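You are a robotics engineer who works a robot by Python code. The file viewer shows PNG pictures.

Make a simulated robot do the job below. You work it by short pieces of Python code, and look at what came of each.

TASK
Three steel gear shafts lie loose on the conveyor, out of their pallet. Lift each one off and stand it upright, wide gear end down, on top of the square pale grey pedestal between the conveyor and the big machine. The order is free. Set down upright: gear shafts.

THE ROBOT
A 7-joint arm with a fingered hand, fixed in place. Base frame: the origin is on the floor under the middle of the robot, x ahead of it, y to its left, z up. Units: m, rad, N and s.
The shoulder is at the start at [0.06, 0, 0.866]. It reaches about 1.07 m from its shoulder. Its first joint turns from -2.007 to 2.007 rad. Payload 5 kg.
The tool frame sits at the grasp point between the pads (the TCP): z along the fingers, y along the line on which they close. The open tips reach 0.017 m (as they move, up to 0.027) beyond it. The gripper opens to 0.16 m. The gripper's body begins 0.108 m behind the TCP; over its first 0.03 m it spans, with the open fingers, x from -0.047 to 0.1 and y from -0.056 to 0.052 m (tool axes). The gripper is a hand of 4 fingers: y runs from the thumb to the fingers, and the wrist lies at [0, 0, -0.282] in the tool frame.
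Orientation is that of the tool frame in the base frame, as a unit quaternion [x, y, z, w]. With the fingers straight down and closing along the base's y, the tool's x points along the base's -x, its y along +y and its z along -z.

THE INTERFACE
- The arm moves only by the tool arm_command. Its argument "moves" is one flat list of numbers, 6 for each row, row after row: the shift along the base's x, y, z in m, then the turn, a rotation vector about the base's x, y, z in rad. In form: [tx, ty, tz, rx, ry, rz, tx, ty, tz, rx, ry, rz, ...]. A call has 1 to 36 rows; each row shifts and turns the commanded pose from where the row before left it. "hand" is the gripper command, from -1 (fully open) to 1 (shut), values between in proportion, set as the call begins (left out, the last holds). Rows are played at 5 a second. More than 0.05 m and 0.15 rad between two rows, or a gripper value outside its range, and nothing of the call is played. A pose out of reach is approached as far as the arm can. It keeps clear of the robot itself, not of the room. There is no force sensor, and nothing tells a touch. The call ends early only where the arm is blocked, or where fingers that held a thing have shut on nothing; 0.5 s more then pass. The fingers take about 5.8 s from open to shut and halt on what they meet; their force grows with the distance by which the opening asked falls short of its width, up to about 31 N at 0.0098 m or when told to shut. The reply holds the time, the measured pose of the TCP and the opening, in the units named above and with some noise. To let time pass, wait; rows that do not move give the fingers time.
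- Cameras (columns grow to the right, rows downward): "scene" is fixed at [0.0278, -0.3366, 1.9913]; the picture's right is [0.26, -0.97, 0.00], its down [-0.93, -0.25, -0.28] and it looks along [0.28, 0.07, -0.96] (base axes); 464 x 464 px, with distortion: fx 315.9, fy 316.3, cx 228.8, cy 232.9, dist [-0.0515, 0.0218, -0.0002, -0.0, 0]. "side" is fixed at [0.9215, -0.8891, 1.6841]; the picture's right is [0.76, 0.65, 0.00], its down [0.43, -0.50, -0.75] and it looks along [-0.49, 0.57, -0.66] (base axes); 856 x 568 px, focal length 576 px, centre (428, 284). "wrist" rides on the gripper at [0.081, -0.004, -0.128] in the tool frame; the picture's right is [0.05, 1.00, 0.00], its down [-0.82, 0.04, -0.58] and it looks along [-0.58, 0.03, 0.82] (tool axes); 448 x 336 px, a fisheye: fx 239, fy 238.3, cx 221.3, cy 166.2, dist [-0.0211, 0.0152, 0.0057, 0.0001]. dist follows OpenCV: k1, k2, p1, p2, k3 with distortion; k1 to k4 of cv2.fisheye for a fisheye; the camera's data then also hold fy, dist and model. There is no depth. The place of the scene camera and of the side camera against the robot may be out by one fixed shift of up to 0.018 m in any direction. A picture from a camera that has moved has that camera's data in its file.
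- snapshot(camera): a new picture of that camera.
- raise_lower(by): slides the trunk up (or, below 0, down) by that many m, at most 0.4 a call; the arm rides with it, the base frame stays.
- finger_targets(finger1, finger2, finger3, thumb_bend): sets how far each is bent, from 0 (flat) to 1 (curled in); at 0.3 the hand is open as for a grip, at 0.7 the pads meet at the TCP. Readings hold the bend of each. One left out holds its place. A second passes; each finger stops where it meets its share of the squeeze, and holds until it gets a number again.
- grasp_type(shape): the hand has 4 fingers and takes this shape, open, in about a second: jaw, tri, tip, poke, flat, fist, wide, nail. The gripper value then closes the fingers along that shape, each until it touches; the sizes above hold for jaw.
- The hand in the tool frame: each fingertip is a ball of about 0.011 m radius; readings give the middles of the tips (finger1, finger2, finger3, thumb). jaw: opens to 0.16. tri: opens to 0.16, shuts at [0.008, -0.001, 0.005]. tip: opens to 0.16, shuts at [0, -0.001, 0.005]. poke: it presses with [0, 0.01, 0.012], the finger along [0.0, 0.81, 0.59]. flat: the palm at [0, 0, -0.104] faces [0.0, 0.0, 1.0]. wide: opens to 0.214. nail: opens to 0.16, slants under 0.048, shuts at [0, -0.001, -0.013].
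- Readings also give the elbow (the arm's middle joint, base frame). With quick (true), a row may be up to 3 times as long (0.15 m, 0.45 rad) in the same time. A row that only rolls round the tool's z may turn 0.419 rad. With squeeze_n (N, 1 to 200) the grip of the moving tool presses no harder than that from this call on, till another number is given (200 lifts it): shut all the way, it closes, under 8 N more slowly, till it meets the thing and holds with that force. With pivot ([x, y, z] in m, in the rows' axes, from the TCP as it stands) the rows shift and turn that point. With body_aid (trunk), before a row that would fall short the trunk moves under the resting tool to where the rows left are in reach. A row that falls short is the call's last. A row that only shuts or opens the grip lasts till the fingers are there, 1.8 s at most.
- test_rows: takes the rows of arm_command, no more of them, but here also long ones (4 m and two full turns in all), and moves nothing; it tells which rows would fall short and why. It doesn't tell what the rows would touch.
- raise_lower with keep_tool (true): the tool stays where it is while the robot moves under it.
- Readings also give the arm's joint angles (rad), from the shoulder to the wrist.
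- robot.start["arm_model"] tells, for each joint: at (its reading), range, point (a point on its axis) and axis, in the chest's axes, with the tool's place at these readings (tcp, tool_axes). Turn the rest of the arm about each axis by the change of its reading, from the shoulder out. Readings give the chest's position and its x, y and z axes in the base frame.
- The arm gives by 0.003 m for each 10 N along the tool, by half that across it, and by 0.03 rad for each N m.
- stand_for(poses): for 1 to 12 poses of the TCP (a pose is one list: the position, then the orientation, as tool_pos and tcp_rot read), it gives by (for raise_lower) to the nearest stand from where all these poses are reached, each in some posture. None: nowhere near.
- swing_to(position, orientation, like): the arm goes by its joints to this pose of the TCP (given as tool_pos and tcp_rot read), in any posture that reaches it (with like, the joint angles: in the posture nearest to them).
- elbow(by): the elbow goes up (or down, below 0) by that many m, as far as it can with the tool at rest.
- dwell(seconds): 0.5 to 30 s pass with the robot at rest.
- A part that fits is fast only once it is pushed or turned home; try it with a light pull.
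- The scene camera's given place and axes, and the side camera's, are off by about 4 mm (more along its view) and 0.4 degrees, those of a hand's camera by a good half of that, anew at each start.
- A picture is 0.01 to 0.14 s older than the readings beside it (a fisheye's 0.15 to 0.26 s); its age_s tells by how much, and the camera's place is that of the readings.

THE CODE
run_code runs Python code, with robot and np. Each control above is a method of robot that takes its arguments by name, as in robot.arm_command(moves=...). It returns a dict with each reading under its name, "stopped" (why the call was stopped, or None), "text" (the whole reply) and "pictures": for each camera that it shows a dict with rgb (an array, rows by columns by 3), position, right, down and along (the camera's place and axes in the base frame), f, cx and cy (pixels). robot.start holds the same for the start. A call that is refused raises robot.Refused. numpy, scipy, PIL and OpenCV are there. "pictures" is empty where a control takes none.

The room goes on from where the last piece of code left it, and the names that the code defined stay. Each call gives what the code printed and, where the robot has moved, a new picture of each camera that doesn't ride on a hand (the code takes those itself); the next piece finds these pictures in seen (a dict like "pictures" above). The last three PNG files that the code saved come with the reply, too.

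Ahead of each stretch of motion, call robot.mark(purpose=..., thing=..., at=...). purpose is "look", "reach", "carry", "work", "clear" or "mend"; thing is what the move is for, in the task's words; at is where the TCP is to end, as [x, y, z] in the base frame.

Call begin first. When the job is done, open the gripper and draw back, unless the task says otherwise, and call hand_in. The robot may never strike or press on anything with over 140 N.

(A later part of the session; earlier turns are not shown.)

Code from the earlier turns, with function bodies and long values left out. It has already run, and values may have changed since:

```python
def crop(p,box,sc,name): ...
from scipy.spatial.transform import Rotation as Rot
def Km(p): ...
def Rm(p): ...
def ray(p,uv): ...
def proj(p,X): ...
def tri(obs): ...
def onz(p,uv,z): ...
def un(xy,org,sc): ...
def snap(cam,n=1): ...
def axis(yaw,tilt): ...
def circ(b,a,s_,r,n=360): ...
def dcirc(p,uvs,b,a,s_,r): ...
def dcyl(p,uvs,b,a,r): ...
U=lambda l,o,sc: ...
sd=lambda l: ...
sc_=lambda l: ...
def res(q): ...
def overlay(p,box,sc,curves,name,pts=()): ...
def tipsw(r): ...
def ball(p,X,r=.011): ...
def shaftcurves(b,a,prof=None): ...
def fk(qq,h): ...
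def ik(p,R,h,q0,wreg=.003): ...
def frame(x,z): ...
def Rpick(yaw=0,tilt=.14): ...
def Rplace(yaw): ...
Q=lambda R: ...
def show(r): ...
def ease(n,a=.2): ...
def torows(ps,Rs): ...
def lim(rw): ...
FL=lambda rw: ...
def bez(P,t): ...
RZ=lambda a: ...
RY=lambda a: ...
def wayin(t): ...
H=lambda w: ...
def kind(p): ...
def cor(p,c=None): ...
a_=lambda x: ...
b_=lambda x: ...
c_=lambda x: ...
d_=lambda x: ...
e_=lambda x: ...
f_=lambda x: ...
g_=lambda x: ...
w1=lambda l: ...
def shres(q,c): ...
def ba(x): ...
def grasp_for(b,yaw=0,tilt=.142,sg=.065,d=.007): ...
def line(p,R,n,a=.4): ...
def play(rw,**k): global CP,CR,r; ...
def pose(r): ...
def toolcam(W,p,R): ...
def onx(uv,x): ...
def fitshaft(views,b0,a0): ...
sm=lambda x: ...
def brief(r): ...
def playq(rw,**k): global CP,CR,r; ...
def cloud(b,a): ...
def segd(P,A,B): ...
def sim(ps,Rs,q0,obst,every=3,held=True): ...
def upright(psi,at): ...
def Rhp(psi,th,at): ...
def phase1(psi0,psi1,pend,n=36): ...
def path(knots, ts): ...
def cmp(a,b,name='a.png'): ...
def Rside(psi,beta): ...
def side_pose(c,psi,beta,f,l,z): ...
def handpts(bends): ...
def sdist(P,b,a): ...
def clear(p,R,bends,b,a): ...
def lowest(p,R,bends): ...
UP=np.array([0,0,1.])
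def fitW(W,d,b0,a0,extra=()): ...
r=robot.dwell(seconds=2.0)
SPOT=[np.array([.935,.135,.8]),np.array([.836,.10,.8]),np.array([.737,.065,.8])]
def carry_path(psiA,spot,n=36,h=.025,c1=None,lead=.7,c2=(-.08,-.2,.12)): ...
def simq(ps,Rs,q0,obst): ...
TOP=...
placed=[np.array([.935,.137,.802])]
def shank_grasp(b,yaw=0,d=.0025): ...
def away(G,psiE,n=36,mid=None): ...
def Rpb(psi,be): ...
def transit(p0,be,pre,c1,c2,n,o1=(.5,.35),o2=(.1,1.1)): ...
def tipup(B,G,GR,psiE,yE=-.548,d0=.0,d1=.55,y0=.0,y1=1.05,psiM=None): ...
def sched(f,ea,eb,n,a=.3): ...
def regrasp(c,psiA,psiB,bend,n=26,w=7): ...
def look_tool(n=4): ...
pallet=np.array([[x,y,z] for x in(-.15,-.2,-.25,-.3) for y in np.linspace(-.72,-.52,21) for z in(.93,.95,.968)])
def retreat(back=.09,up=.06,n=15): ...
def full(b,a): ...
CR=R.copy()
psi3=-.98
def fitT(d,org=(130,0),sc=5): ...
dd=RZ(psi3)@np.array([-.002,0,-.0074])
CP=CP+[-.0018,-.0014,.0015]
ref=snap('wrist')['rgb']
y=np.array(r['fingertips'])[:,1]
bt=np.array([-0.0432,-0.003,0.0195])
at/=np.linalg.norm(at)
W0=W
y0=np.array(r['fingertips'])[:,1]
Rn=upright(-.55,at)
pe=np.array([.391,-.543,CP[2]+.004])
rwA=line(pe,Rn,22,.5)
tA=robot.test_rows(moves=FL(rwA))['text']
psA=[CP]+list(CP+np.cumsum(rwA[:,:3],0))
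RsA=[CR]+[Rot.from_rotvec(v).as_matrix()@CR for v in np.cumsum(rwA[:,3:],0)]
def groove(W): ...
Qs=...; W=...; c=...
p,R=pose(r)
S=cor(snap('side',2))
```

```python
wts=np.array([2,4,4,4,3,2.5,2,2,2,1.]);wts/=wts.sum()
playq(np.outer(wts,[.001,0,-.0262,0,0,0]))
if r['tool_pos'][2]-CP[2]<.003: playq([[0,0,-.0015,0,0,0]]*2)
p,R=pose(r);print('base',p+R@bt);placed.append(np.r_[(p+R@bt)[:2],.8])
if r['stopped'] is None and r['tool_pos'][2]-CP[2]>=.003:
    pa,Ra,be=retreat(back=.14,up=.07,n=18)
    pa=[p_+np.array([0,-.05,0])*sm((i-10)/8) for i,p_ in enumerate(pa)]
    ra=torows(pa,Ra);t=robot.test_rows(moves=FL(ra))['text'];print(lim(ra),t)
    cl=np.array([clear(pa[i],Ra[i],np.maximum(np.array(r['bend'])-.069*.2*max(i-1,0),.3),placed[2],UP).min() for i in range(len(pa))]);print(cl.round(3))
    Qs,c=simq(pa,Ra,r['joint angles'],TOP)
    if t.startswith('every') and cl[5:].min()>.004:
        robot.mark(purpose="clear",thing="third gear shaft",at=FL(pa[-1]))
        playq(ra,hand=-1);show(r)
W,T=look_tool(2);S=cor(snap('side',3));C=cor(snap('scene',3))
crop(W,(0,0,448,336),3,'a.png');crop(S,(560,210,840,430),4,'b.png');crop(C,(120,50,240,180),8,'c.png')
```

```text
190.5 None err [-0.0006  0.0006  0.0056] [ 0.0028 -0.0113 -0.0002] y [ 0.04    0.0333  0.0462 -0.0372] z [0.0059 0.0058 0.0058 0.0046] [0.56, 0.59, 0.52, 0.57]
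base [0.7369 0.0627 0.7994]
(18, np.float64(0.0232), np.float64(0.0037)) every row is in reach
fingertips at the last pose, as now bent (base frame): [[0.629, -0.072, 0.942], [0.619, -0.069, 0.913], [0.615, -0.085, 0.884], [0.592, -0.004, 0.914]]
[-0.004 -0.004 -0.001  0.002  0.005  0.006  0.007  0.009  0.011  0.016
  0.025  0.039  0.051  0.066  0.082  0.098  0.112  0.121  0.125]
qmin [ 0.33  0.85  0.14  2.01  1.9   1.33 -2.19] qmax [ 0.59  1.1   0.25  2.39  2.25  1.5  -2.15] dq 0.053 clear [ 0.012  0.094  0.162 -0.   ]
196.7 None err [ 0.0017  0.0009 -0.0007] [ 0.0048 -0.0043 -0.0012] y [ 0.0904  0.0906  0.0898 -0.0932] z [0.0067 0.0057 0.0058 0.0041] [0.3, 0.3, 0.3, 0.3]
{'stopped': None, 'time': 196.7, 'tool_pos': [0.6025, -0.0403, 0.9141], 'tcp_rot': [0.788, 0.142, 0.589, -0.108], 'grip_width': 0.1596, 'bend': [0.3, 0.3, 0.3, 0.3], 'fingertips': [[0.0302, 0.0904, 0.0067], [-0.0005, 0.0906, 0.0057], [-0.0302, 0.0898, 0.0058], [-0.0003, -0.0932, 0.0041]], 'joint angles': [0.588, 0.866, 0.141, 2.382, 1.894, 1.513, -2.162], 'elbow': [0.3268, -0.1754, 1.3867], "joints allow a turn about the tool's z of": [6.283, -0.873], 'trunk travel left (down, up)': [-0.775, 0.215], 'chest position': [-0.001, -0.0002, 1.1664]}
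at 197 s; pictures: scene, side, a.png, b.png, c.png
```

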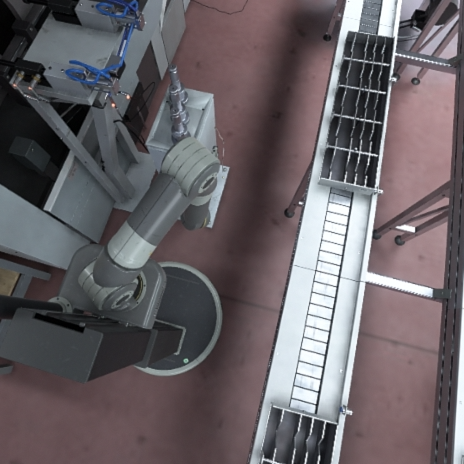

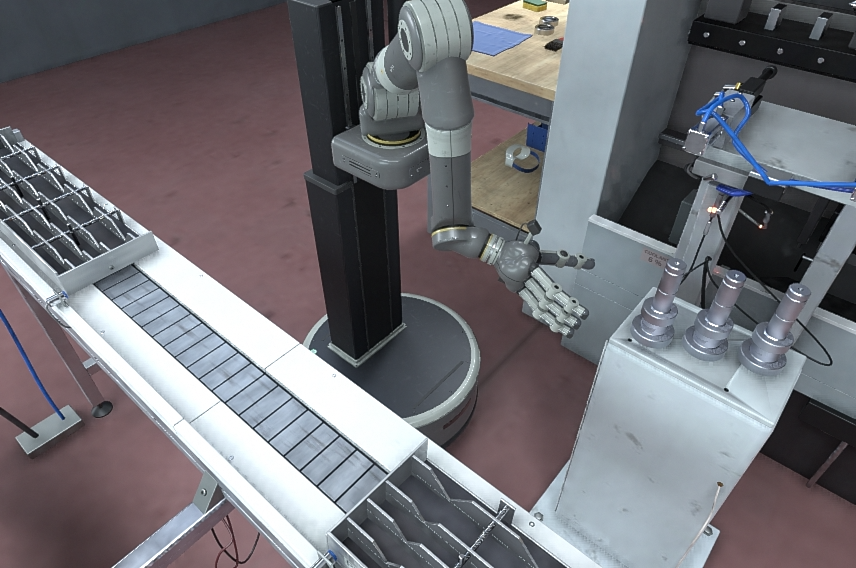

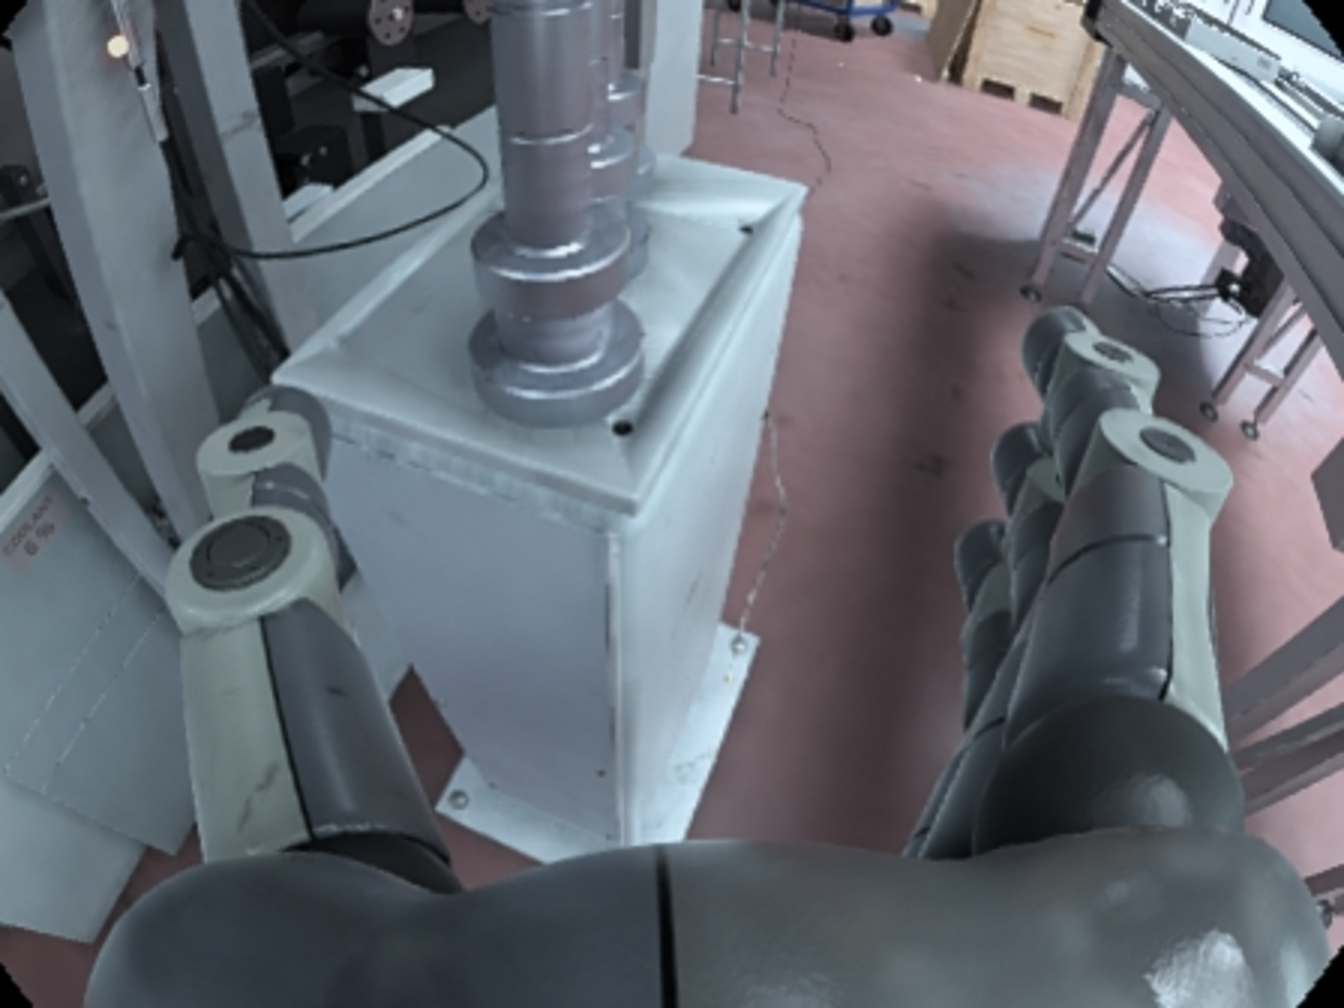

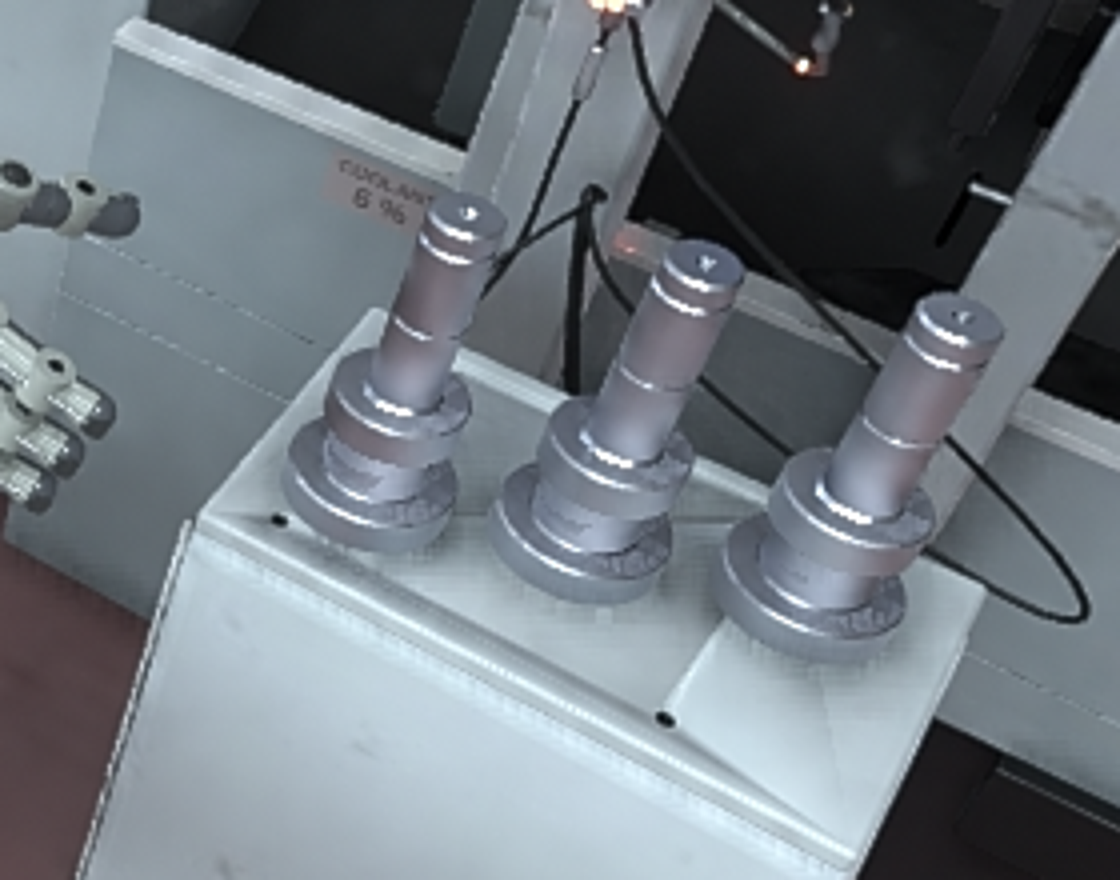

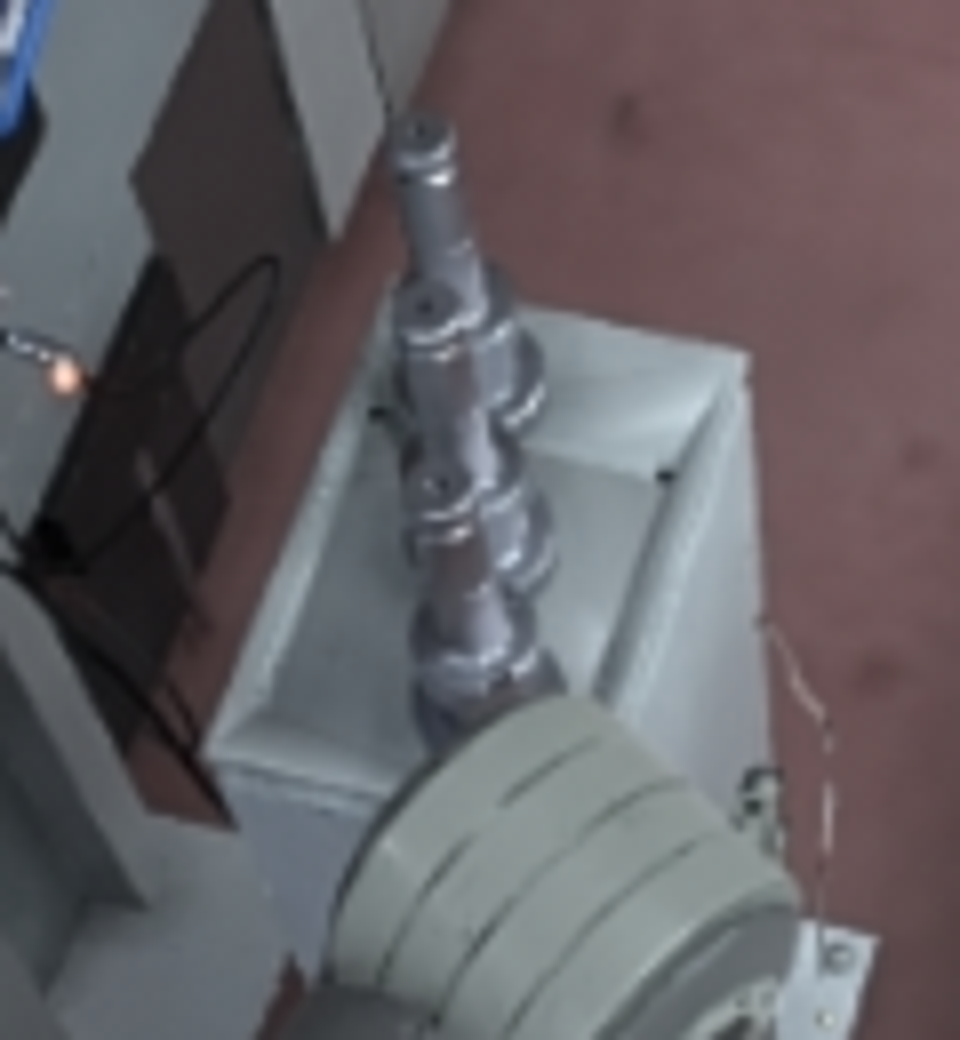

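Request:
hand_in()

```text
Handed in.
```

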